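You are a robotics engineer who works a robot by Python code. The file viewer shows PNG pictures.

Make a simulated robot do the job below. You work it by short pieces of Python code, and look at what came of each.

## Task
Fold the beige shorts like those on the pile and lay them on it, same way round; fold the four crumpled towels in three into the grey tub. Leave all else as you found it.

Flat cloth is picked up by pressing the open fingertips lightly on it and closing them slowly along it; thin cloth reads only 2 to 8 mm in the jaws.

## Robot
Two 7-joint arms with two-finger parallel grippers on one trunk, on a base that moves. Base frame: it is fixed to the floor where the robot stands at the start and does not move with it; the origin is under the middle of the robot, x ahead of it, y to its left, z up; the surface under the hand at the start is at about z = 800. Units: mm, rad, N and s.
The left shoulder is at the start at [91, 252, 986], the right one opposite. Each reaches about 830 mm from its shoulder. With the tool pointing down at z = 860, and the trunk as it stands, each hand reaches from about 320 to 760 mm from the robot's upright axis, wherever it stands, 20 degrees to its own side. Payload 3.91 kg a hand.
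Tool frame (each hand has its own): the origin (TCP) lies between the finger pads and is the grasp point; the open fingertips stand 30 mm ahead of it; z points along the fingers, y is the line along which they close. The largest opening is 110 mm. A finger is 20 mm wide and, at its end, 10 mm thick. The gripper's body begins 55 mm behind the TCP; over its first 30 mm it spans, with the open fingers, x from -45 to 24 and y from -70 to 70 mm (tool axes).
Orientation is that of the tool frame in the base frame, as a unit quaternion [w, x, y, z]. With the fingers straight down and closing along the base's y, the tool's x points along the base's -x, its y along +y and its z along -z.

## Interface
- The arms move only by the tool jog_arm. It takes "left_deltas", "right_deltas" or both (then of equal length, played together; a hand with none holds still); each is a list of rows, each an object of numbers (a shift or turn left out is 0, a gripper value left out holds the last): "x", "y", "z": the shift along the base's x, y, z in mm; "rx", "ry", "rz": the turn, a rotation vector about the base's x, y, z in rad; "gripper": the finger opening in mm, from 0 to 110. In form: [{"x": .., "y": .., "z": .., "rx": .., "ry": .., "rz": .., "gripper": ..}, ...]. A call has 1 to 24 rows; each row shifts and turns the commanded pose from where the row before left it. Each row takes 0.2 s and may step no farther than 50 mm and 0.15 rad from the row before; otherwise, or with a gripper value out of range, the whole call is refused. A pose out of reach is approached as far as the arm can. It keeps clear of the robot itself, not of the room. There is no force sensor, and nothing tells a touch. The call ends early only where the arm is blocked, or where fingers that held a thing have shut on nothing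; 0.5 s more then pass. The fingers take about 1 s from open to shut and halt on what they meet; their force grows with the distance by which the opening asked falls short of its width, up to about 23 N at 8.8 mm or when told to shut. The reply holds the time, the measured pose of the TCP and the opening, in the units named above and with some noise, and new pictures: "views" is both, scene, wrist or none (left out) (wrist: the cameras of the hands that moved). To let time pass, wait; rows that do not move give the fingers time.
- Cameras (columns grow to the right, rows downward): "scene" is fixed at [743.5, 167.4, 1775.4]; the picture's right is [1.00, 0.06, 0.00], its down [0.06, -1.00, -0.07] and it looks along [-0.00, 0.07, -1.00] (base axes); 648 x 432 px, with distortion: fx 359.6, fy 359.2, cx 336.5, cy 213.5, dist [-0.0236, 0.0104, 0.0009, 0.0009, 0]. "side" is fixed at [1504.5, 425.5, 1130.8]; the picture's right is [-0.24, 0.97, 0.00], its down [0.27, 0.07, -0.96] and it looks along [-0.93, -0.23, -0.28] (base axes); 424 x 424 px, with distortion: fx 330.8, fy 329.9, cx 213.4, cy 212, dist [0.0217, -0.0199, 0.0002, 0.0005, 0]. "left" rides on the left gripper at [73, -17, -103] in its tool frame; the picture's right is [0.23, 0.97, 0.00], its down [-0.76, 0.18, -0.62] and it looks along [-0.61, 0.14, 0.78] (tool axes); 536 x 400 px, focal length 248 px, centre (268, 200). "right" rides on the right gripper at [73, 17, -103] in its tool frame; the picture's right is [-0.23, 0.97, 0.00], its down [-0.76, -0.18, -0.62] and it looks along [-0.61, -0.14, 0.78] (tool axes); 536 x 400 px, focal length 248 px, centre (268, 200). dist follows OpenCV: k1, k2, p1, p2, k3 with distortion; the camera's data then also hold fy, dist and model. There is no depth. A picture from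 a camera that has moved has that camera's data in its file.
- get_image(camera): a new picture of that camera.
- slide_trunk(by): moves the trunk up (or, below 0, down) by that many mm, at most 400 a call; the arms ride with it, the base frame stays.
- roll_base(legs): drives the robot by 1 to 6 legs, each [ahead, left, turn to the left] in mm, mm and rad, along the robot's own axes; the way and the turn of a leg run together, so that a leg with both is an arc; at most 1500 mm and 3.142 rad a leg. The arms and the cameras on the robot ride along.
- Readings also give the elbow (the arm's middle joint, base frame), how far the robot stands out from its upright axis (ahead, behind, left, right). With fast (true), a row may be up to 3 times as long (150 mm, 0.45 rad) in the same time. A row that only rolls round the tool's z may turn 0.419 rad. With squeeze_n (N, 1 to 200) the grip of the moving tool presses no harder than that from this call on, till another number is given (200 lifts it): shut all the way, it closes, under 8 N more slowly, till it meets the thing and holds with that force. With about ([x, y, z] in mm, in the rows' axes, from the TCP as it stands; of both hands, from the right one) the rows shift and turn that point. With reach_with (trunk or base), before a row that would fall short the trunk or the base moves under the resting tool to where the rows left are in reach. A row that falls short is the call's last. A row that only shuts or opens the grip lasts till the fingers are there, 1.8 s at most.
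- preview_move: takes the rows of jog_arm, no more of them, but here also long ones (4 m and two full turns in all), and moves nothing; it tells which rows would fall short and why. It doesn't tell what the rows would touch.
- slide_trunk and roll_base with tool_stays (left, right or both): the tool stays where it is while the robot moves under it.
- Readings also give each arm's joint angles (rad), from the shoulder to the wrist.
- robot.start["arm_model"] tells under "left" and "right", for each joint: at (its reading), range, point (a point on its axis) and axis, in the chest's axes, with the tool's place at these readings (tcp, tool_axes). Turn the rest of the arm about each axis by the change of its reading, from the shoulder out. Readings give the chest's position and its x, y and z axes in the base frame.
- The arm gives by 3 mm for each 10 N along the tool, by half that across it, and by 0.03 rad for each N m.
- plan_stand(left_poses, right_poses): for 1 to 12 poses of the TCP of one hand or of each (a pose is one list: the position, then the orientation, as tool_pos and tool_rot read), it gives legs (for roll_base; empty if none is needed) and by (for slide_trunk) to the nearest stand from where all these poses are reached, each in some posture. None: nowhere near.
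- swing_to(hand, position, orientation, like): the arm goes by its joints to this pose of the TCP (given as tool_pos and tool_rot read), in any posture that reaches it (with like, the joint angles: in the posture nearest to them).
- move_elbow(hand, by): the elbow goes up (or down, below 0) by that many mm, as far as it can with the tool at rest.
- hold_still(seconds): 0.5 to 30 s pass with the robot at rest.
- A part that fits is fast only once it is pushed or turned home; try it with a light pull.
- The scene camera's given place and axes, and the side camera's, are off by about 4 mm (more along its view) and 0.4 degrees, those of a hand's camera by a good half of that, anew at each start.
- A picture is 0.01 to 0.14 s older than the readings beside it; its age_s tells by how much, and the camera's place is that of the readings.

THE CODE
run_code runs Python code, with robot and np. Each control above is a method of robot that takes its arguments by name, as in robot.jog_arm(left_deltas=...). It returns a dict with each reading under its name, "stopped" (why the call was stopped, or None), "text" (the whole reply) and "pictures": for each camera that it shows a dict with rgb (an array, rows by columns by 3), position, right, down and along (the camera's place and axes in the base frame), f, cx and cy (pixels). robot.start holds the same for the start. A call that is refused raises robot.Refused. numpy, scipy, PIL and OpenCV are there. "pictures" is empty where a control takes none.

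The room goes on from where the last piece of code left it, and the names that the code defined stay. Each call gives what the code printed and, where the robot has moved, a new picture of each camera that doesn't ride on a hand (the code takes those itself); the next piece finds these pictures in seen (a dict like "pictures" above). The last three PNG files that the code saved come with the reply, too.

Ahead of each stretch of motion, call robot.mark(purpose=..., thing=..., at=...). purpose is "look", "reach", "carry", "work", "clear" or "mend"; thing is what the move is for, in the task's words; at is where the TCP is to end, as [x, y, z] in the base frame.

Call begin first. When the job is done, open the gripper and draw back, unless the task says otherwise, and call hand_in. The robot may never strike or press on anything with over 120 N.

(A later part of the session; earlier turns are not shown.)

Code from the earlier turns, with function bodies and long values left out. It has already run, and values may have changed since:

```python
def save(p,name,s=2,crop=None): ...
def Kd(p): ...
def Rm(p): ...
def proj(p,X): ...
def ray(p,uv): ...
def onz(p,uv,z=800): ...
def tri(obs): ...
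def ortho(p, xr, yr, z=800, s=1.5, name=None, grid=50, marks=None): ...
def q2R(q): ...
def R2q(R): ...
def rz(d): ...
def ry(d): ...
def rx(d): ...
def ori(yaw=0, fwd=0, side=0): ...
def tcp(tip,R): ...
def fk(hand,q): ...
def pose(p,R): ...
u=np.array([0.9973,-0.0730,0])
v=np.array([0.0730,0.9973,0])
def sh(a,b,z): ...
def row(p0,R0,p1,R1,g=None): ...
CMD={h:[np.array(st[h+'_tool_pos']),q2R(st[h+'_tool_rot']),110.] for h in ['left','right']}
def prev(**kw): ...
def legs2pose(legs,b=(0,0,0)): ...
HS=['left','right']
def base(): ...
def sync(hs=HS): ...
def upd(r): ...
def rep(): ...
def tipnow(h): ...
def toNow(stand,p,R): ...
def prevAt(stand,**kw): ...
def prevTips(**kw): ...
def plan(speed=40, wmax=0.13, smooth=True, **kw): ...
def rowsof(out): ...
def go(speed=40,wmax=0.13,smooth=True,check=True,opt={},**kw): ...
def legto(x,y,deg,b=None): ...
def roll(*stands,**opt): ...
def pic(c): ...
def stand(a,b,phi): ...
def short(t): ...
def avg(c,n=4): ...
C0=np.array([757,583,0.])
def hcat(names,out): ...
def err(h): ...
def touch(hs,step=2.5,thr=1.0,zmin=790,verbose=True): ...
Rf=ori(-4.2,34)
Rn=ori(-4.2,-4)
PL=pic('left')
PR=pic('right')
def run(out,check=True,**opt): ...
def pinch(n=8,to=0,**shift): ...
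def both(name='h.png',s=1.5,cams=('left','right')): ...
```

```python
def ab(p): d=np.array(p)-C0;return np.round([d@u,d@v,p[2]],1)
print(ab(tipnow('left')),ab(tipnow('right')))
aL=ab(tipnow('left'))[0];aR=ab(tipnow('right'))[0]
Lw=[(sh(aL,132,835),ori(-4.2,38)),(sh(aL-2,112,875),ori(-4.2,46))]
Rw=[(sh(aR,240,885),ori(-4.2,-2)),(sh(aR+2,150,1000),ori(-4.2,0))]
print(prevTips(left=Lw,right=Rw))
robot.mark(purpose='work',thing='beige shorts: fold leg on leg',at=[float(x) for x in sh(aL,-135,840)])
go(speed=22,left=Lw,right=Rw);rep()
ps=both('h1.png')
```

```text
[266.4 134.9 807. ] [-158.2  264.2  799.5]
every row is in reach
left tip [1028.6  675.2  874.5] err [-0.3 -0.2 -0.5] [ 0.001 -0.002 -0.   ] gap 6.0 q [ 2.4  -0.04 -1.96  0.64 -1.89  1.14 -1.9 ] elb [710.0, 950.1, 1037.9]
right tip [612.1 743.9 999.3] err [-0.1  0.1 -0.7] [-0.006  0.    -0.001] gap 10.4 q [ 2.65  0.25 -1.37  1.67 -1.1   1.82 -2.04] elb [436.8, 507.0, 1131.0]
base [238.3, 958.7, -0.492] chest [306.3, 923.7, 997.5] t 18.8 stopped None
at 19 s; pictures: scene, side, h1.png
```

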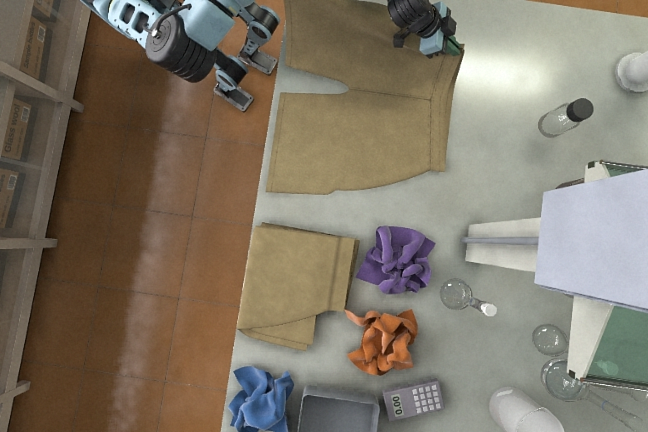

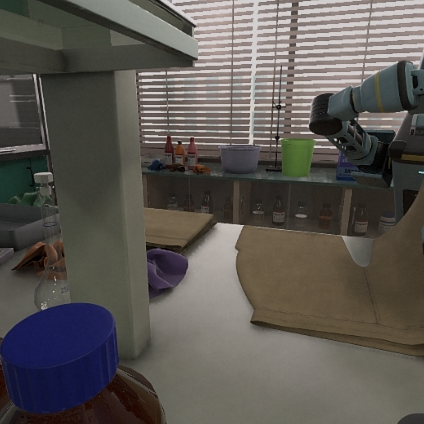

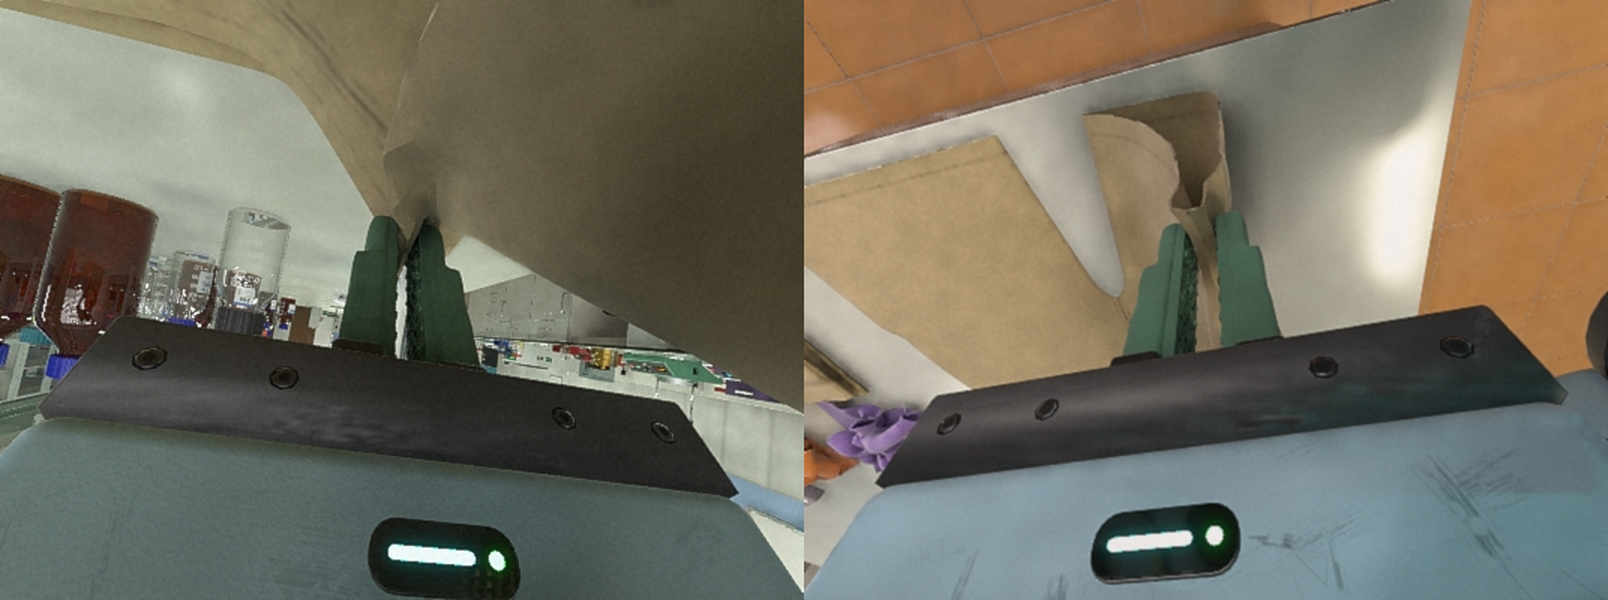

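```python
b_=base();print(ab([b_[0],b_[1],0]),np.degrees(b_[2]))
for D,fa in [(220,0),(220,15),(235,0),(235,15)]:
    q=b_[:2]-D*v[:2]+fa*u[:2];B=(q[0],q[1],np.degrees(b_[2]))
    for fw in [38,42,46]:
        print(D,fa,fw,short(prevAt(B,left=[(sh(aL,-125,860),ori(-4.2,46)),(sh(aL,-145,822),ori(-4.2,fw))],right=[(sh(aR,-150,990),ori(-4.2,0)),(sh(aR,-270,820),ori(-4.2,0,30))])))
```

```text
[-544.7  336.8    0. ] -28.189523520436502
220 0 38 left hand would fall short: row 2 (row 2: the arm is stretched; short by 33.0 mm and 0.122 rad; no clear postu
220 0 42 left hand would fall short: row 2 (row 2: the arm is stretched; short by 31.0 mm and 0.052 rad; the last pose 
220 0 46 left hand would fall short: row 2 (row 2: the arm would meet the robot's body; short by 29.0 mm and 0.0 rad; t
220 15 38 left hand would fall short: row 2 (row 2: the arm is stretched; short by 20.0 mm and 0.07 rad; the last pose i
220 15 42 left hand would fall short: row 2 (row 2: the arm is stretched; short by 14.0 mm and 0.017 rad; the last pose 
220 15 46 OK
235 0 38 left hand would fall short: row 2 (row 2: the arm is stretched; short by 20.0 mm and 0.07 rad; the last pose i
235 0 42 left hand would fall short: row 2 (row 2: the arm is stretched; short by 13.0 mm and 0.017 rad; the last pose 
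235 0 46 OK
235 15 38 left hand would fall short: row 2 (row 2: the arm is stretched; short by 6.0 mm and 0.017 rad; the last pose i
235 15 42 OK
235 15 46 OK
at 20 s; pictures: scene, side
```

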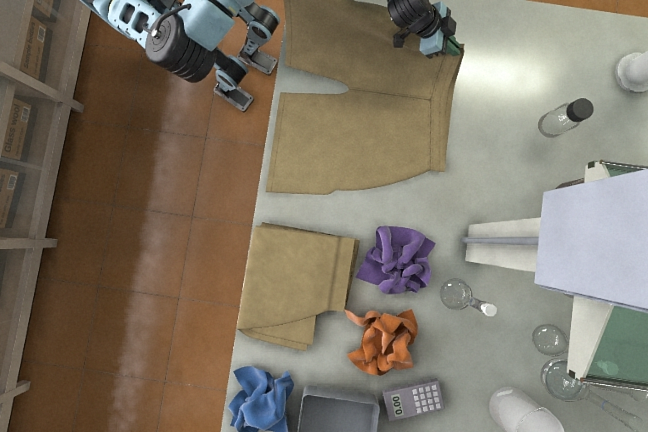

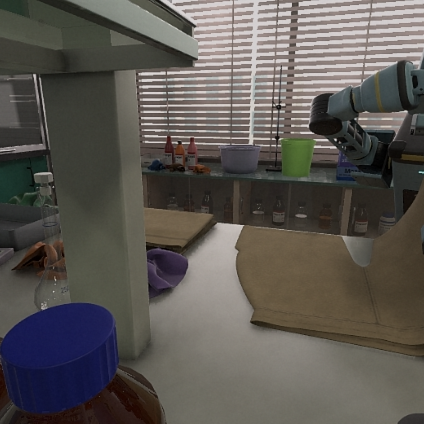

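```python
b_=base();q=b_[:2]-160*v[:2]
roll((q[0],q[1],np.degrees(b_[2])));rep()
print(ab(tipnow('left')),ab(tipnow('right')))
b_=base();q=b_[:2]-135*v[:2]+15*u[:2]
roll((q[0],q[1],np.degrees(b_[2])),tool_stays='left');rep()
print(ab(tipnow('left')),ab(tipnow('right')))
ps=both('h1.png')
```

```text
left tip [1019.6  519.6  875.1] err [0. 0. 0.] [0. 0. 0.] gap 6.4 q [ 2.4  -0.04 -1.96  0.64 -1.88  1.14 -1.91] elb [700.1, 792.9, 1038.0]
right tip [ 602.9  588.  1000.4] err [0. 0. 0.] [0. 0. 0.] gap 10.4 q [ 2.65  0.25 -1.37  1.67 -1.1   1.82 -2.04] elb [429.0, 348.9, 1131.1]
base [230.6, 799.8, -0.48] chest [297.2, 767.1, 997.6] t 22.2 stopped None
[266.5 -44.1 875.1] [-154.1   -6.3 1000.4]
left tip [1019.6  522.3  874.8] err [0. 0. 0.] [0. 0. 0.] gap 6.0 q [ 2.57  0.45 -2.03  1.37 -2.01  1.17 -1.66] elb [752.2, 816.0, 1082.0]
right tip [607.7 455.3 999.7] err [0. 0. 0.] [0. 0. 0.] gap 10.0 q [ 2.65  0.25 -1.37  1.67 -1.1   1.82 -2.04] elb [433.0, 217.0, 1131.0]
base [238.3, 670.1, -0.486] chest [301.5, 634.4, 997.5] t 25.6 stopped None
[266.3 -41.4 874.8] [-139.6 -138.3  999.7]
at 26 s; pictures: scene, side, h1.png
```

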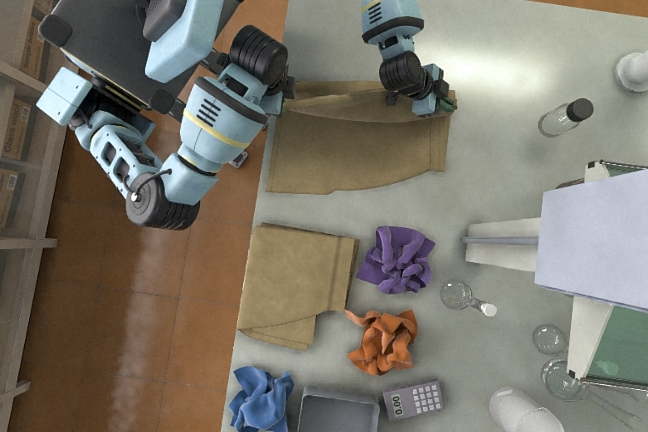

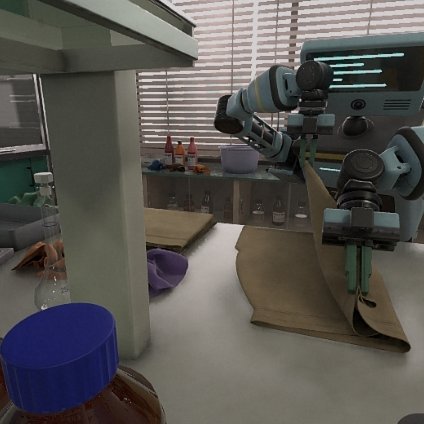

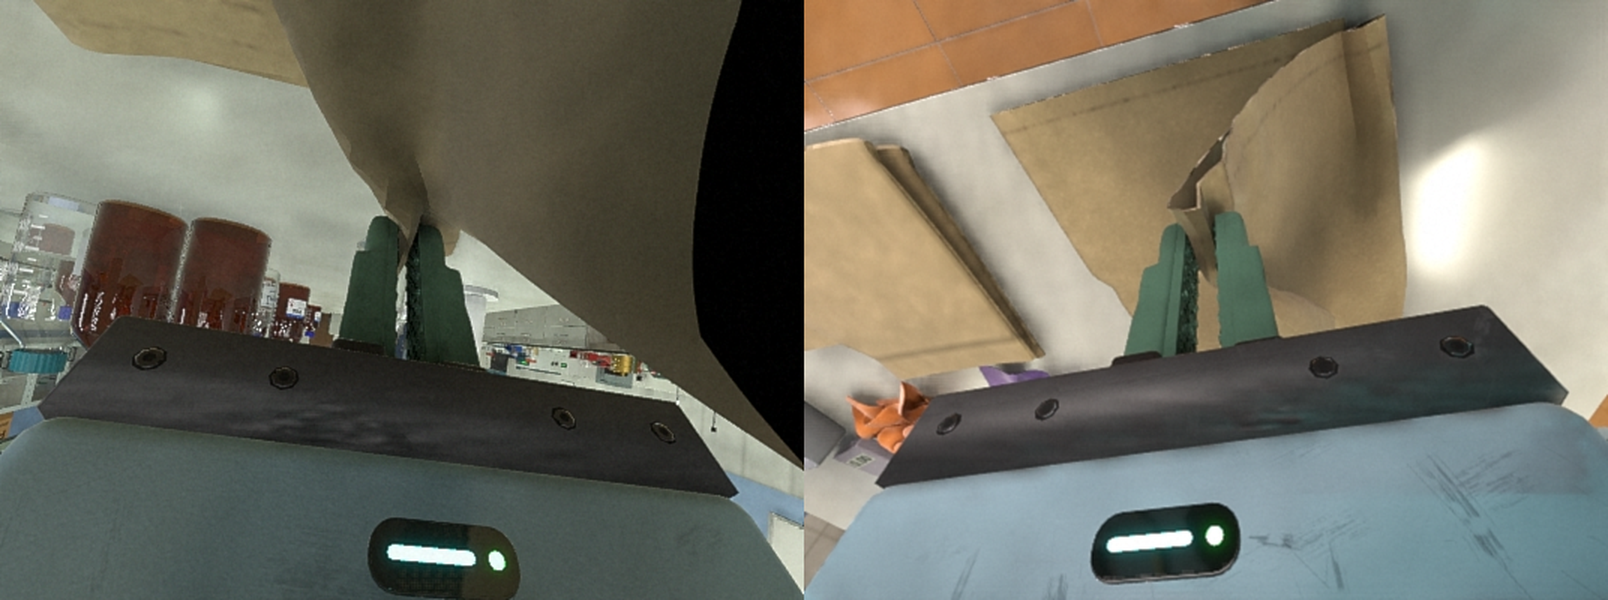

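```python
Lw=[(sh(aL,-85,872),ori(-4.2,42)),(sh(aL,-125,842),ori(-4.2,36))]
Rw=[(sh(aR,-195,945),ori(-4.2,0,8)),(sh(aR,-252,855),ori(-4.2,0,18))]
print(prevTips(left=Lw,right=Rw))
go(speed=20,left=Lw,right=Rw);rep()
ps=both('h1.png')
sc=pic('scene');ortho(sc,(500,1100),(200,700),810,1.8,'o.png')
save(pic('side'),'side.png',4,(200,180,424,380))
```

```text
every row is in reach
left tip [1012.8  437.7  841.9] err [-0.8 -1.1 -0.2] [-0.003 -0.002 -0.001] gap 6.4 q [ 2.41  0.16 -1.93  0.89 -1.8   1.19 -1.9 ] elb [735.0, 718.2, 1045.1]
right tip [581.1 342.9 855. ] err [ 0.2 -0.3 -0. ] [-0.001 -0.001  0.002] gap 9.6 q [ 2.23  0.76 -1.36  1.96 -1.25  1.54 -2.33] elb [332.0, 98.0, 1000.0]
base [238.3, 670.0, -0.486] chest [301.4, 633.9, 998.9] t 28.6 stopped None
at 29 s; pictures: scene, side, h1.png, o.png, side.png
```

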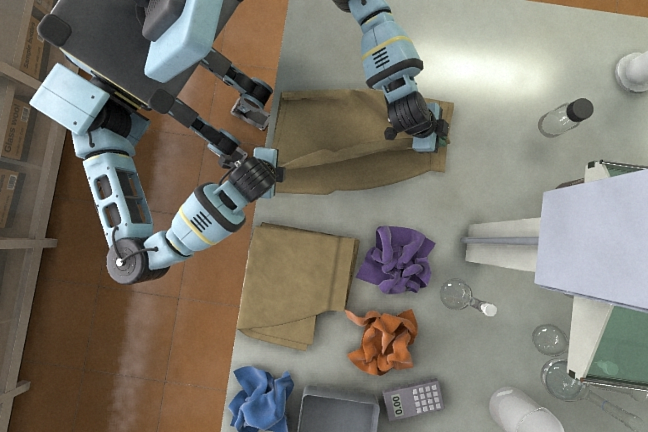

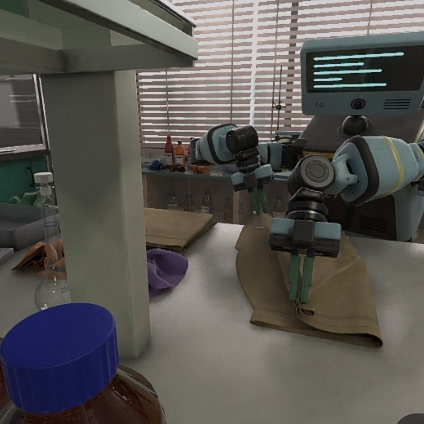

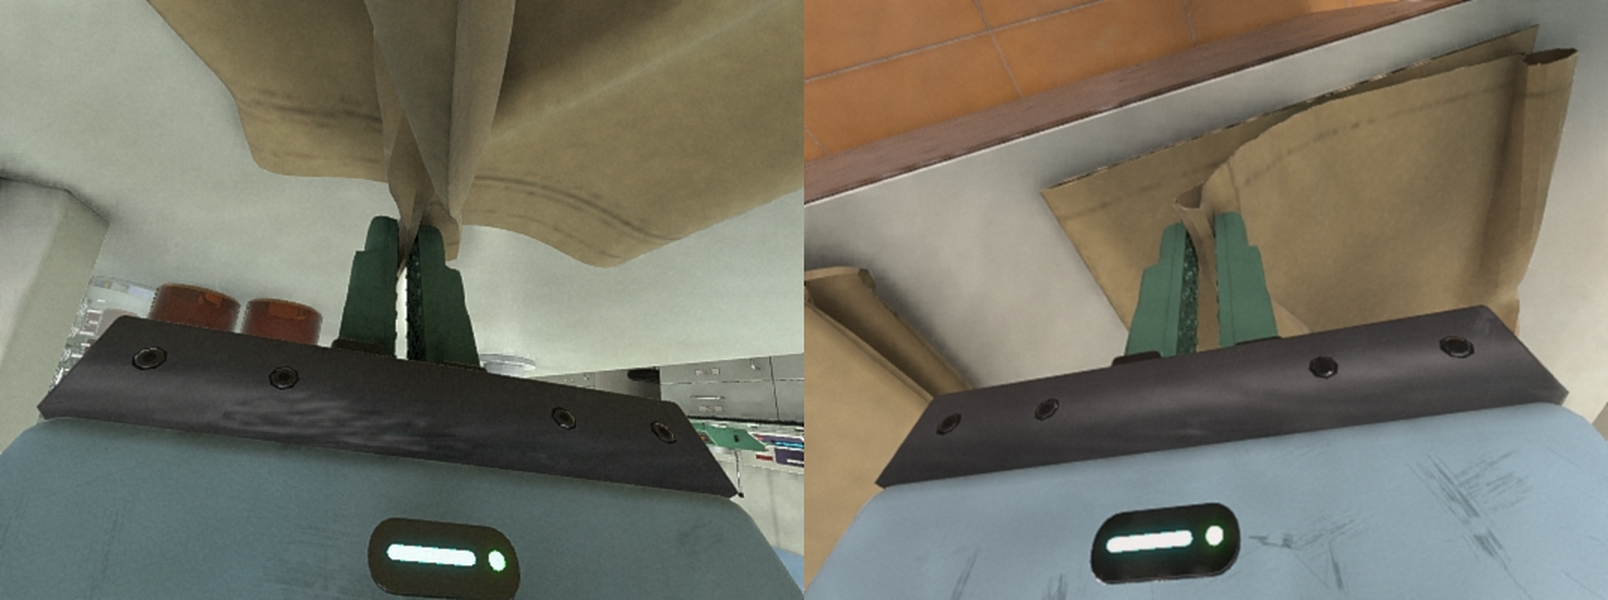

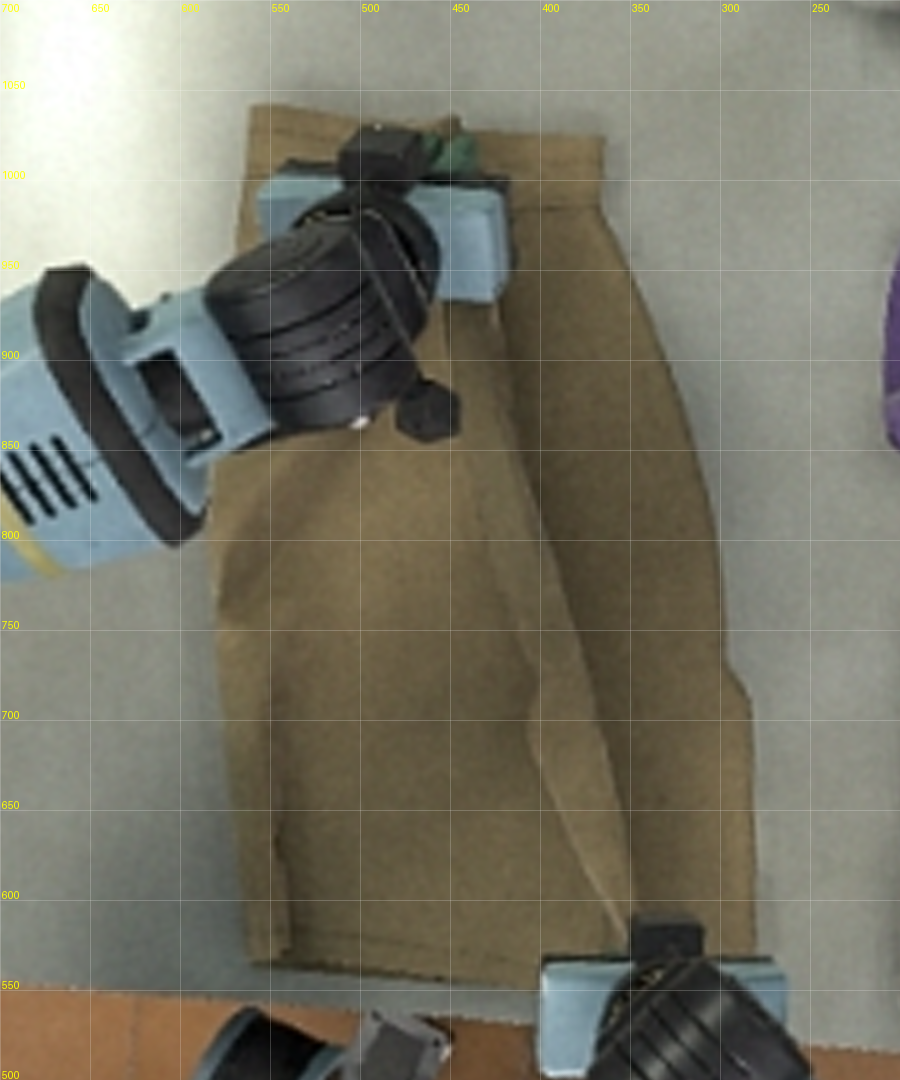

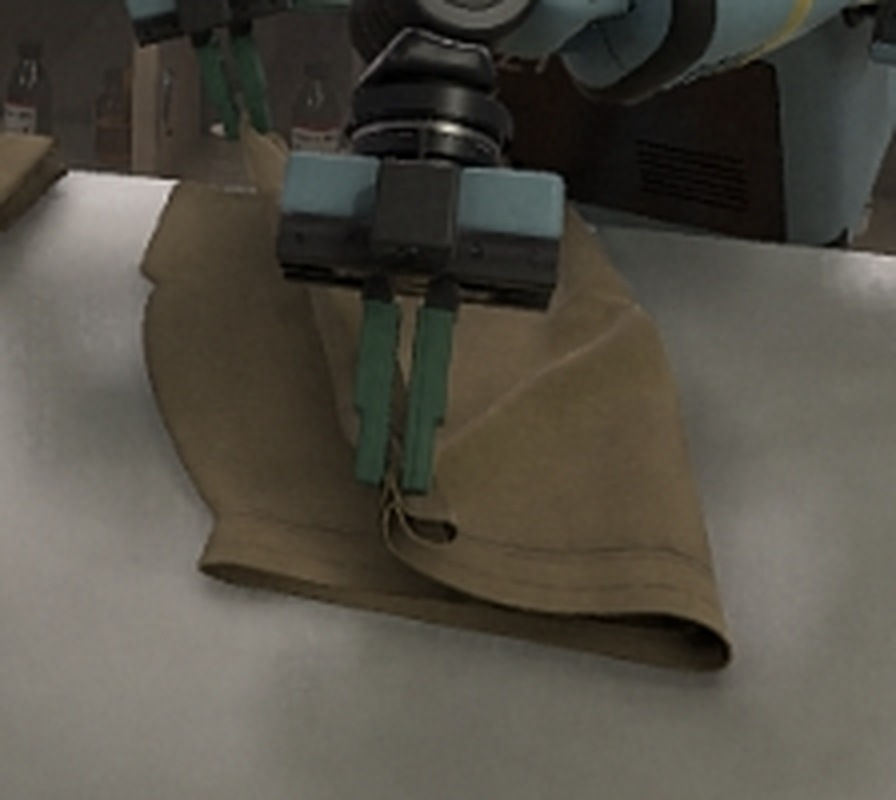

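```python
Lw=[(sh(aL,-143,821),ori(-4.2,35))]
Rw=[(sh(aR-2,-268,816),ori(-4.2,0,0))]
print(prevTips(left=Lw+[(sh(aL,-158,821),ori(-4.2,35)),(sh(aL,-235,824),ori(-4.2,33,-22))],right=Rw+[(sh(aR-2,-283,816),ori(-4.2,0,0)),(sh(aR-2,-360,814),ori(-4.2,0,-10))]))
go(speed=12,left=Lw,right=Rw);rep()
save(pic('side'),'side0.png',4,(200,180,424,380))
robot.mark(purpose='work',thing='beige shorts: let go and smooth the seam',at=[float(x) for x in sh(aL,-235,848)])
pinch(n=4,to=36,left=-15*v,right=-15*v);rep()
ps=both('h1.png')
save(pic('side'),'side.png',4,(200,180,424,380))
```

```text
every row is in reach
left tip [1011.4  420.2  821.6] err [-1.  -0.7  0.4] [-0.003 -0.007  0.001] gap 6.4 q [ 2.37  0.09 -1.92  0.77 -1.79  1.18 -1.94] elb [727.1, 694.0, 1027.0]
right tip [577.9 327.2 816. ] err [ 0.3 -0.3  0. ] [0.002 0.002 0.001] gap 10.0 q [ 2.3   0.67 -1.52  2.02 -1.46  1.64 -2.2 ] elb [357.8, 112.0, 1012.1]
base [238.3, 670.0, -0.486] chest [301.6, 633.4, 996.8] t 30.1 stopped None
left tip [1011.   405.5  820.4] err [-0.1 -0.5 -0.6] [0.002 0.001 0.   ] gap 36.4 q [ 2.34  0.01 -1.91  0.63 -1.77  1.18 -2.  ] elb [715.0, 671.0, 1018.1]
right tip [576.7 312.4 816.3] err [ 0.1 -0.3  0.3] [ 0.006 -0.     0.003] gap 36.0 q [ 2.3   0.7  -1.51  2.01 -1.46  1.64 -2.24] elb [348.1, 106.0, 1009.9]
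base [238.3, 670.0, -0.486] chest [301.7, 633.6, 996.8] t 31.4 stopped None
at 31 s; pictures: scene, side, side0.png, h1.png, side.png
```

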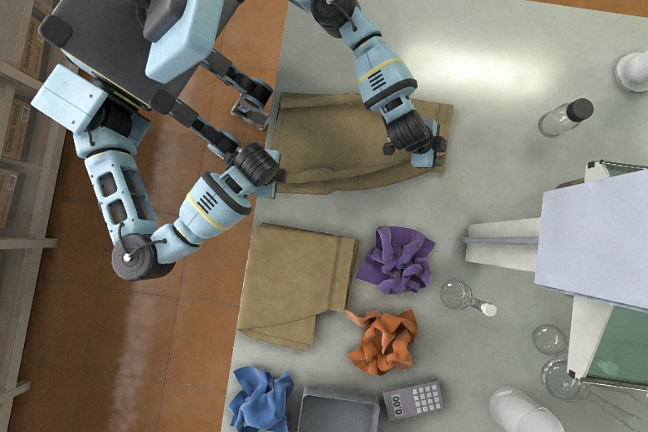

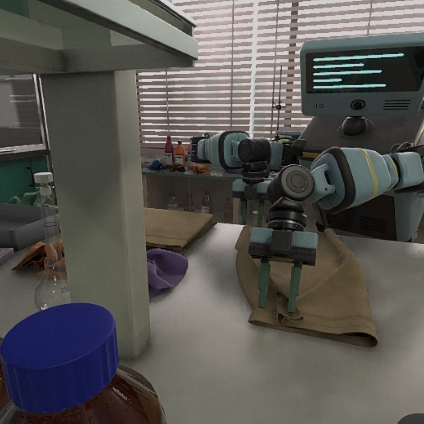

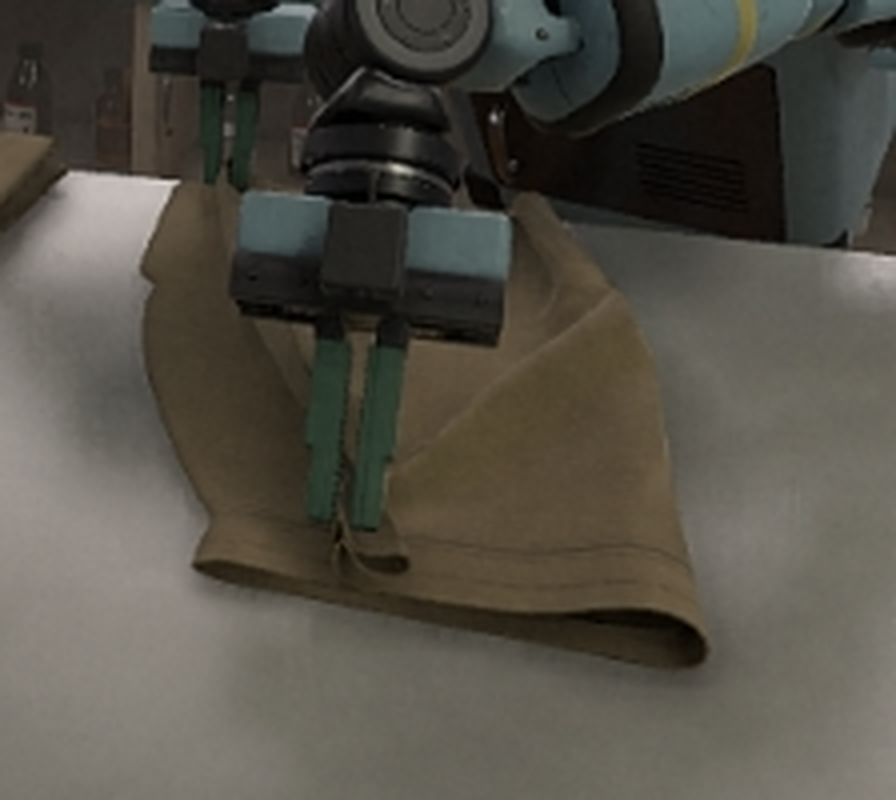

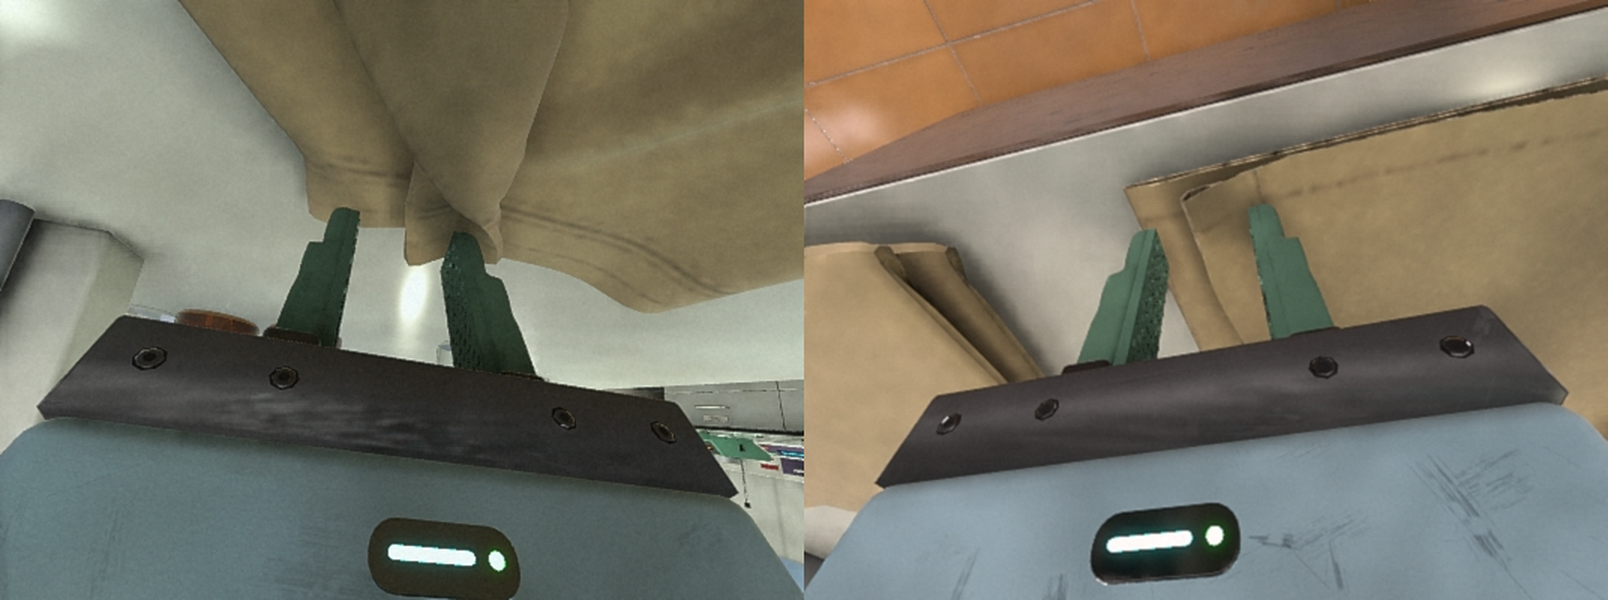

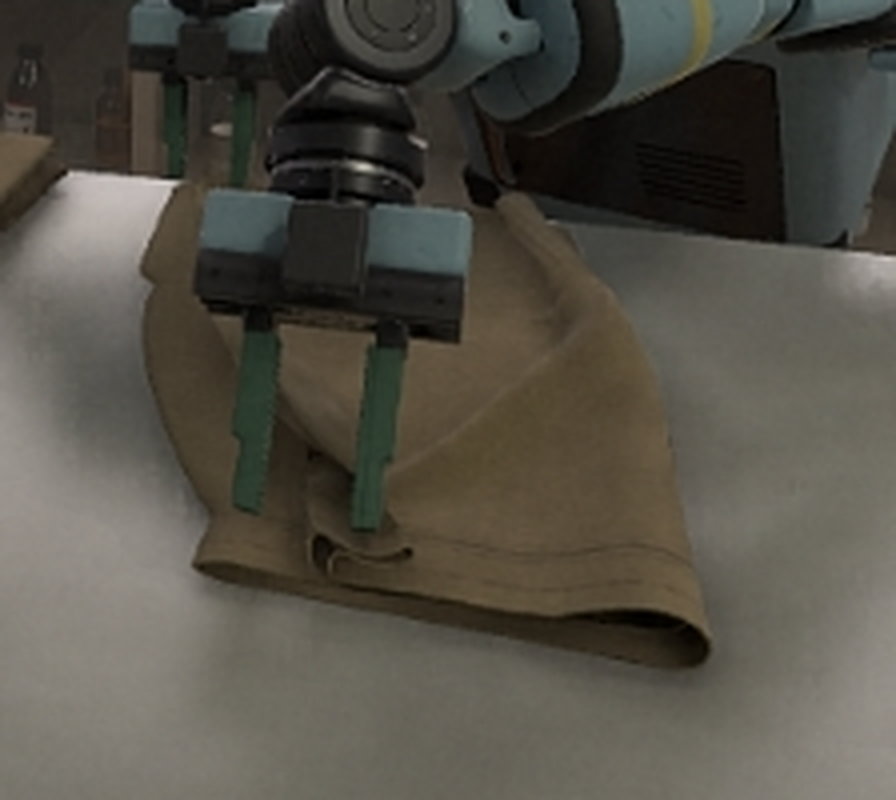

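```python
go(speed=10,left=[(sh(aL,-172,819),ori(-4.2,35,-5)),(sh(aL,-238,822),ori(-4.2,33,-22))],right=[(sh(aR-2,-295,812),ori(-4.2,0,-4)),(sh(aR-2,-362,812),ori(-4.2,0,-10))]);rep()
ps=both('h1.png')
sc=pic('scene');ortho(sc,(500,1100),(200,700),810,1.8,'o.png')
save(pic('side'),'side.png',4,(200,180,424,380))
```

```text
left tip [1004.7  325.7  821.8] err [-0.6 -0.6 -0.1] [0.004 0.    0.002] gap 36.4 q [ 2.26 -0.08 -1.76  0.43 -1.69  0.92 -2.  ] elb [697.9, 644.0, 996.8]
right tip [570.2 233.6 811.9] err [-0.7 -0.3 -0. ] [ 0.006 -0.003  0.001] gap 36.0 q [ 2.34  0.79 -1.59  1.99 -1.58  1.72 -2.38] elb [318.8, 93.9, 1017.0]
base [238.3, 670.0, -0.486] chest [301.7, 633.5, 997.1] t 33.5 stopped None
at 33 s; pictures: scene, side, h1.png, o.png, side.png
```

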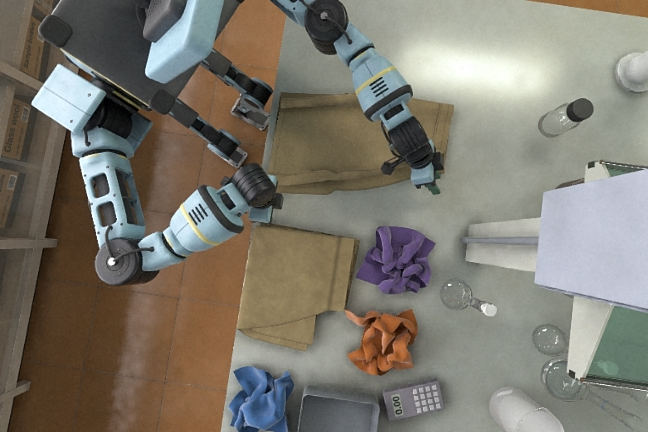

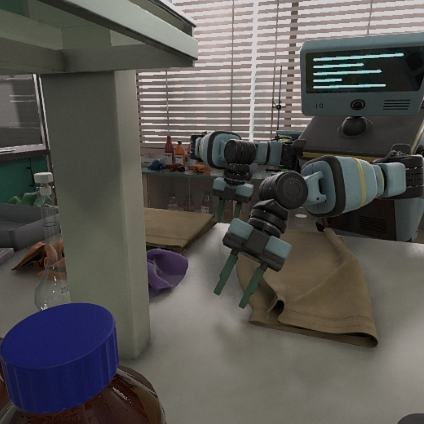

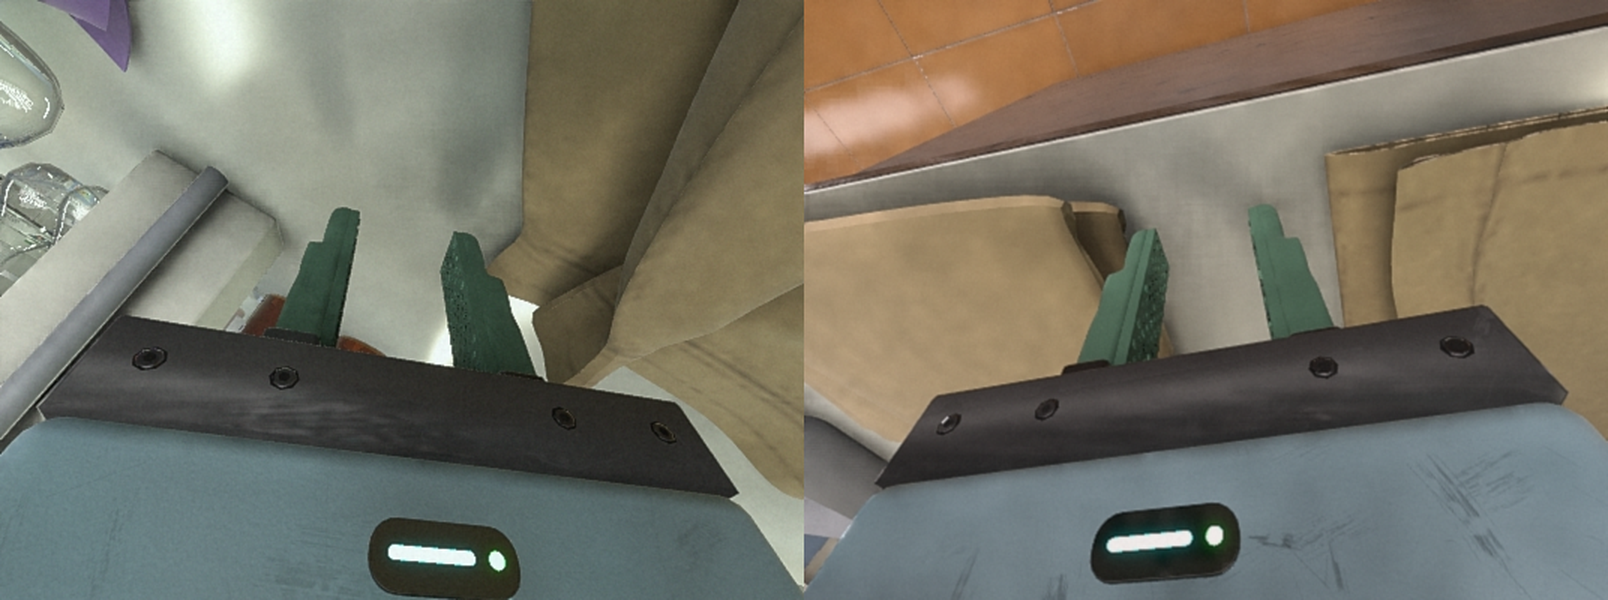

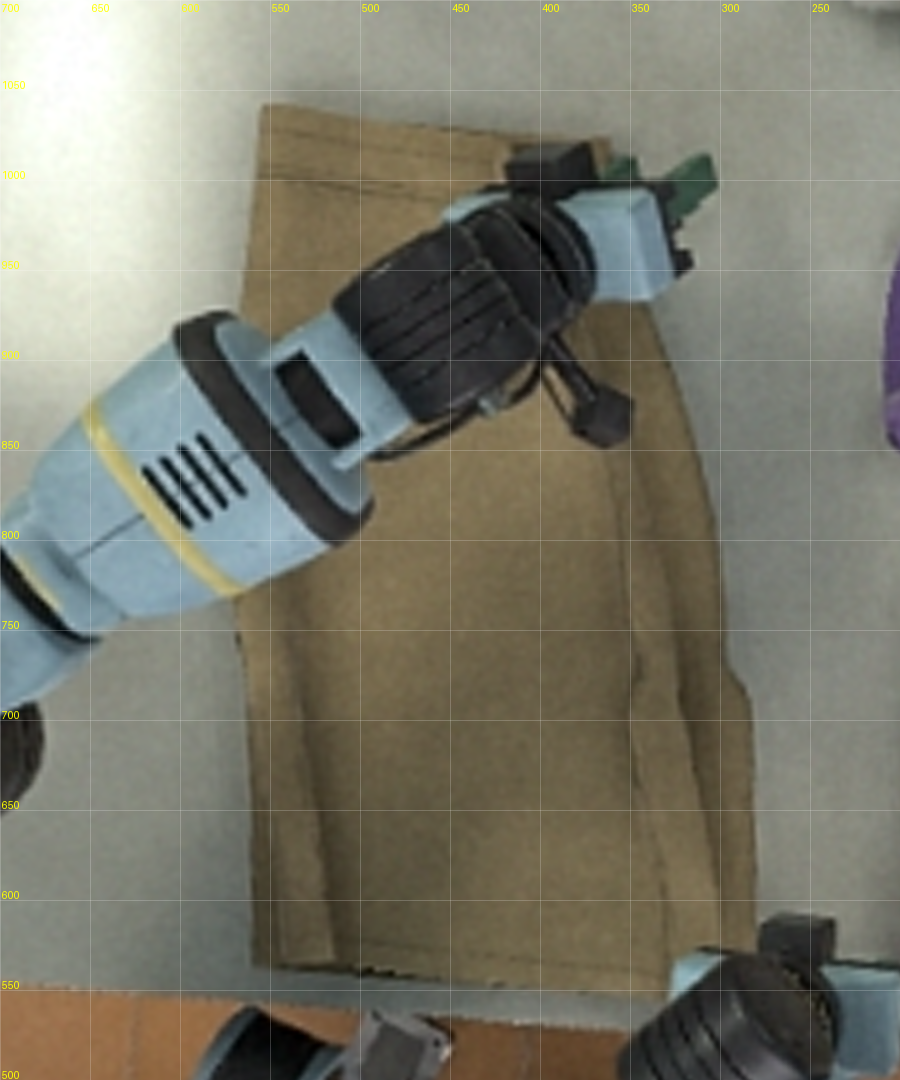

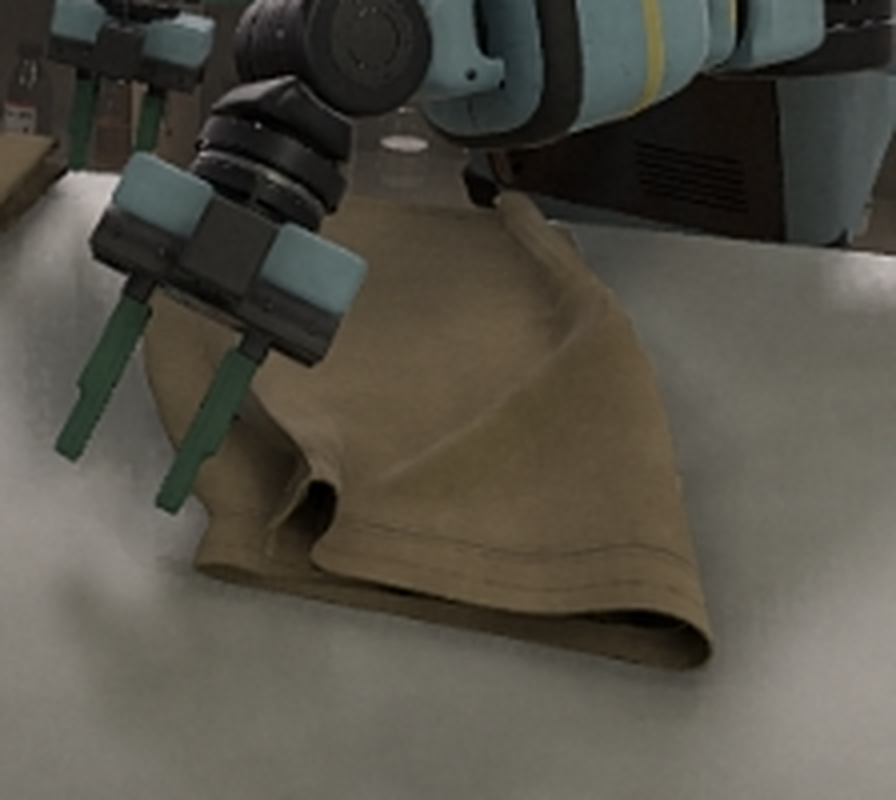

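```python
Lw=[(sh(aL-10,-215,875),ori(-4.2,32,-12)),((880,480,930),ori(-20,15,0),36)]
Rw=[(sh(aR,-355,870),ori(-4.2,0,-3)),((590,300,925),ori(-4.2,0,0),36)]
print(prevTips(left=Lw,right=Rw))
robot.mark(purpose='reach',thing='beige shorts: turned-back seam',at=[880,480,960])
go(speed=35,left=Lw,right=Rw);rep()
PL=pic('left');PR=pic('right')
save(PL,'left.png',2);save(PR,'right.png',2)
save(pic('side'),'side.png',4,(200,180,424,380))
```

```text
every row is in reach
left tip [880.1 479.4 929.9] err [-0.  -0.7 -0.2] [ 0.001 -0.005 -0.001] gap 36.4 q [ 2.6   0.38 -1.73  1.29 -1.45  1.53 -2.11] elb [741.9, 793.1, 1103.1]
right tip [589.9 299.5 925.3] err [ 0.  -0.6  0.3] [ 0.002  0.002 -0.001] gap 36.0 q [ 2.48  0.65 -1.43  1.84 -1.27  1.8  -2.32] elb [353.2, 119.1, 1066.0]
base [238.3, 670.0, -0.488] chest [301.8, 633.2, 996.9] t 35.4 stopped None
at 35 s; pictures: scene, side, left.png, right.png, side.png
```

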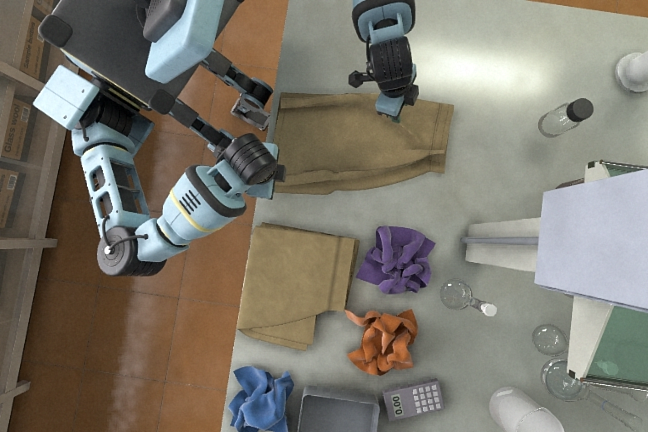

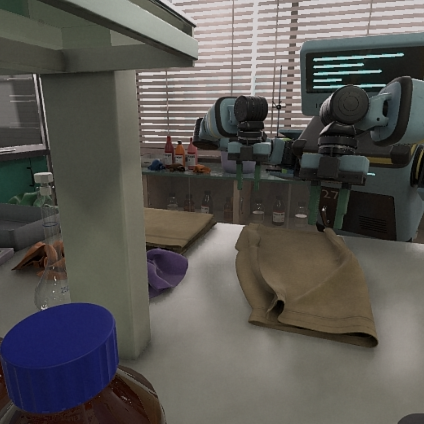

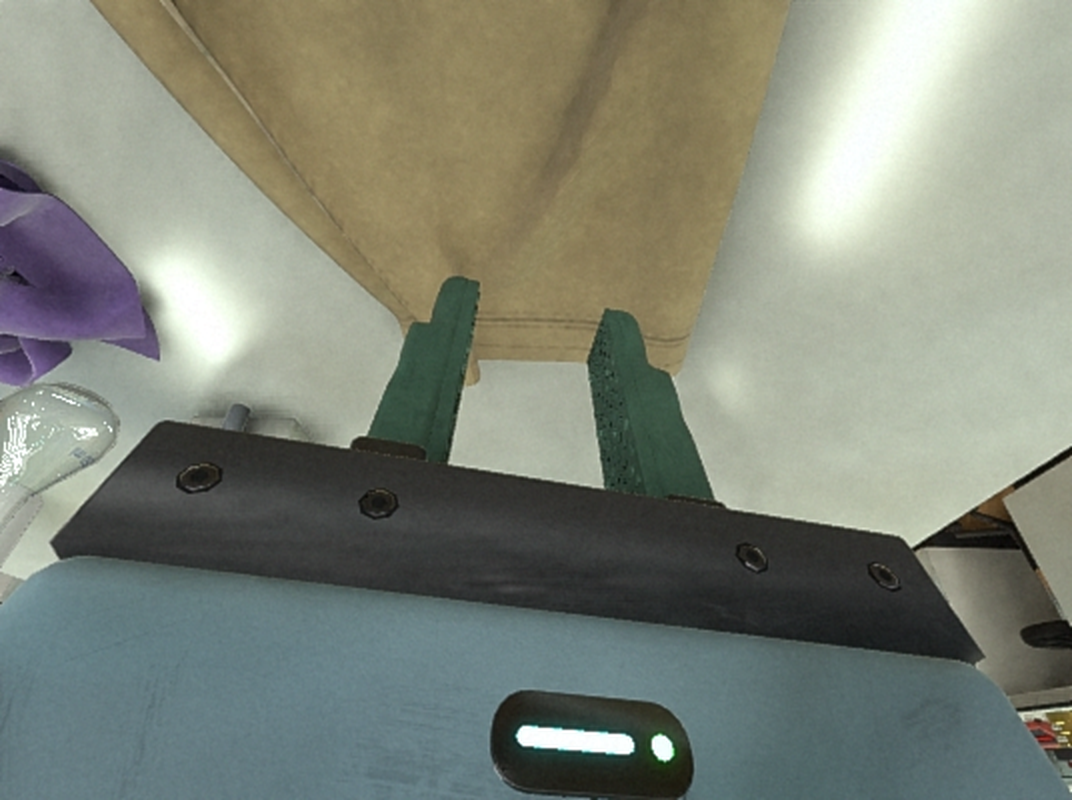

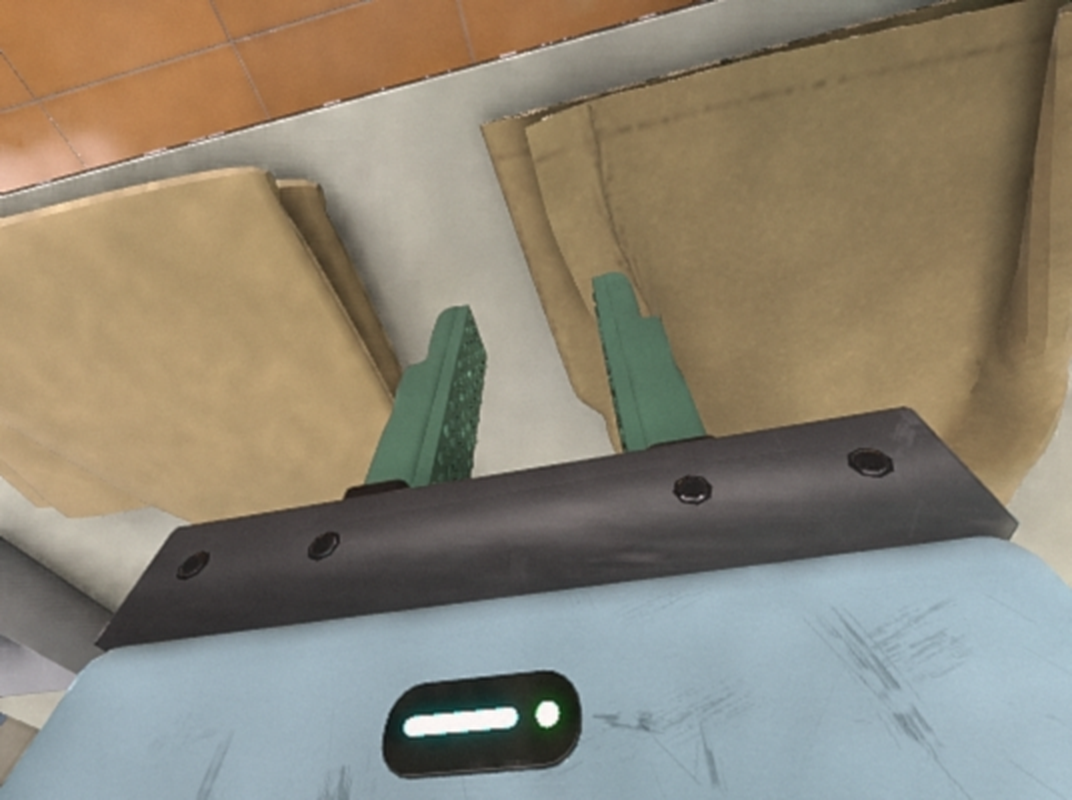

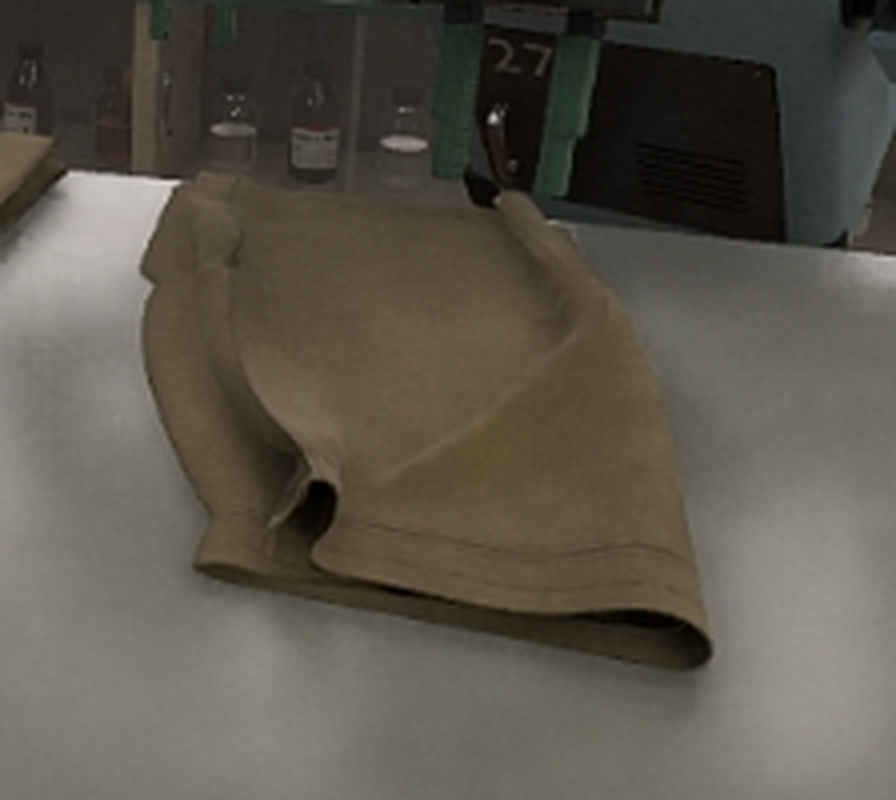

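```python
ortho(PR,(520,800),(250,600),812,2.5,'o1.png');sc=avg('scene',3);ortho(sc,(520,1060),(250,600),812,2.2,'o2.png');hcat(['o1.png','o2.png'],'o.png')
Rs=ori(-94.2,0,0)
for pl,Rl in [((745,490),ori(-20,0,0)),((770,500),ori(-20,0,-10)),((740,500),ori(-4,0,-15))]:
    print(short(prevTips(left=[((*pl,860),Rl),((*pl,806),Rl),((*pl,806),Rl)],right=[((650,362,860),Rs),((650,362,806),Rs),((644,262,806),Rs)])))
```

```text
OK
OK
OK
at 35 s; pictures: scene, side, o.png
```

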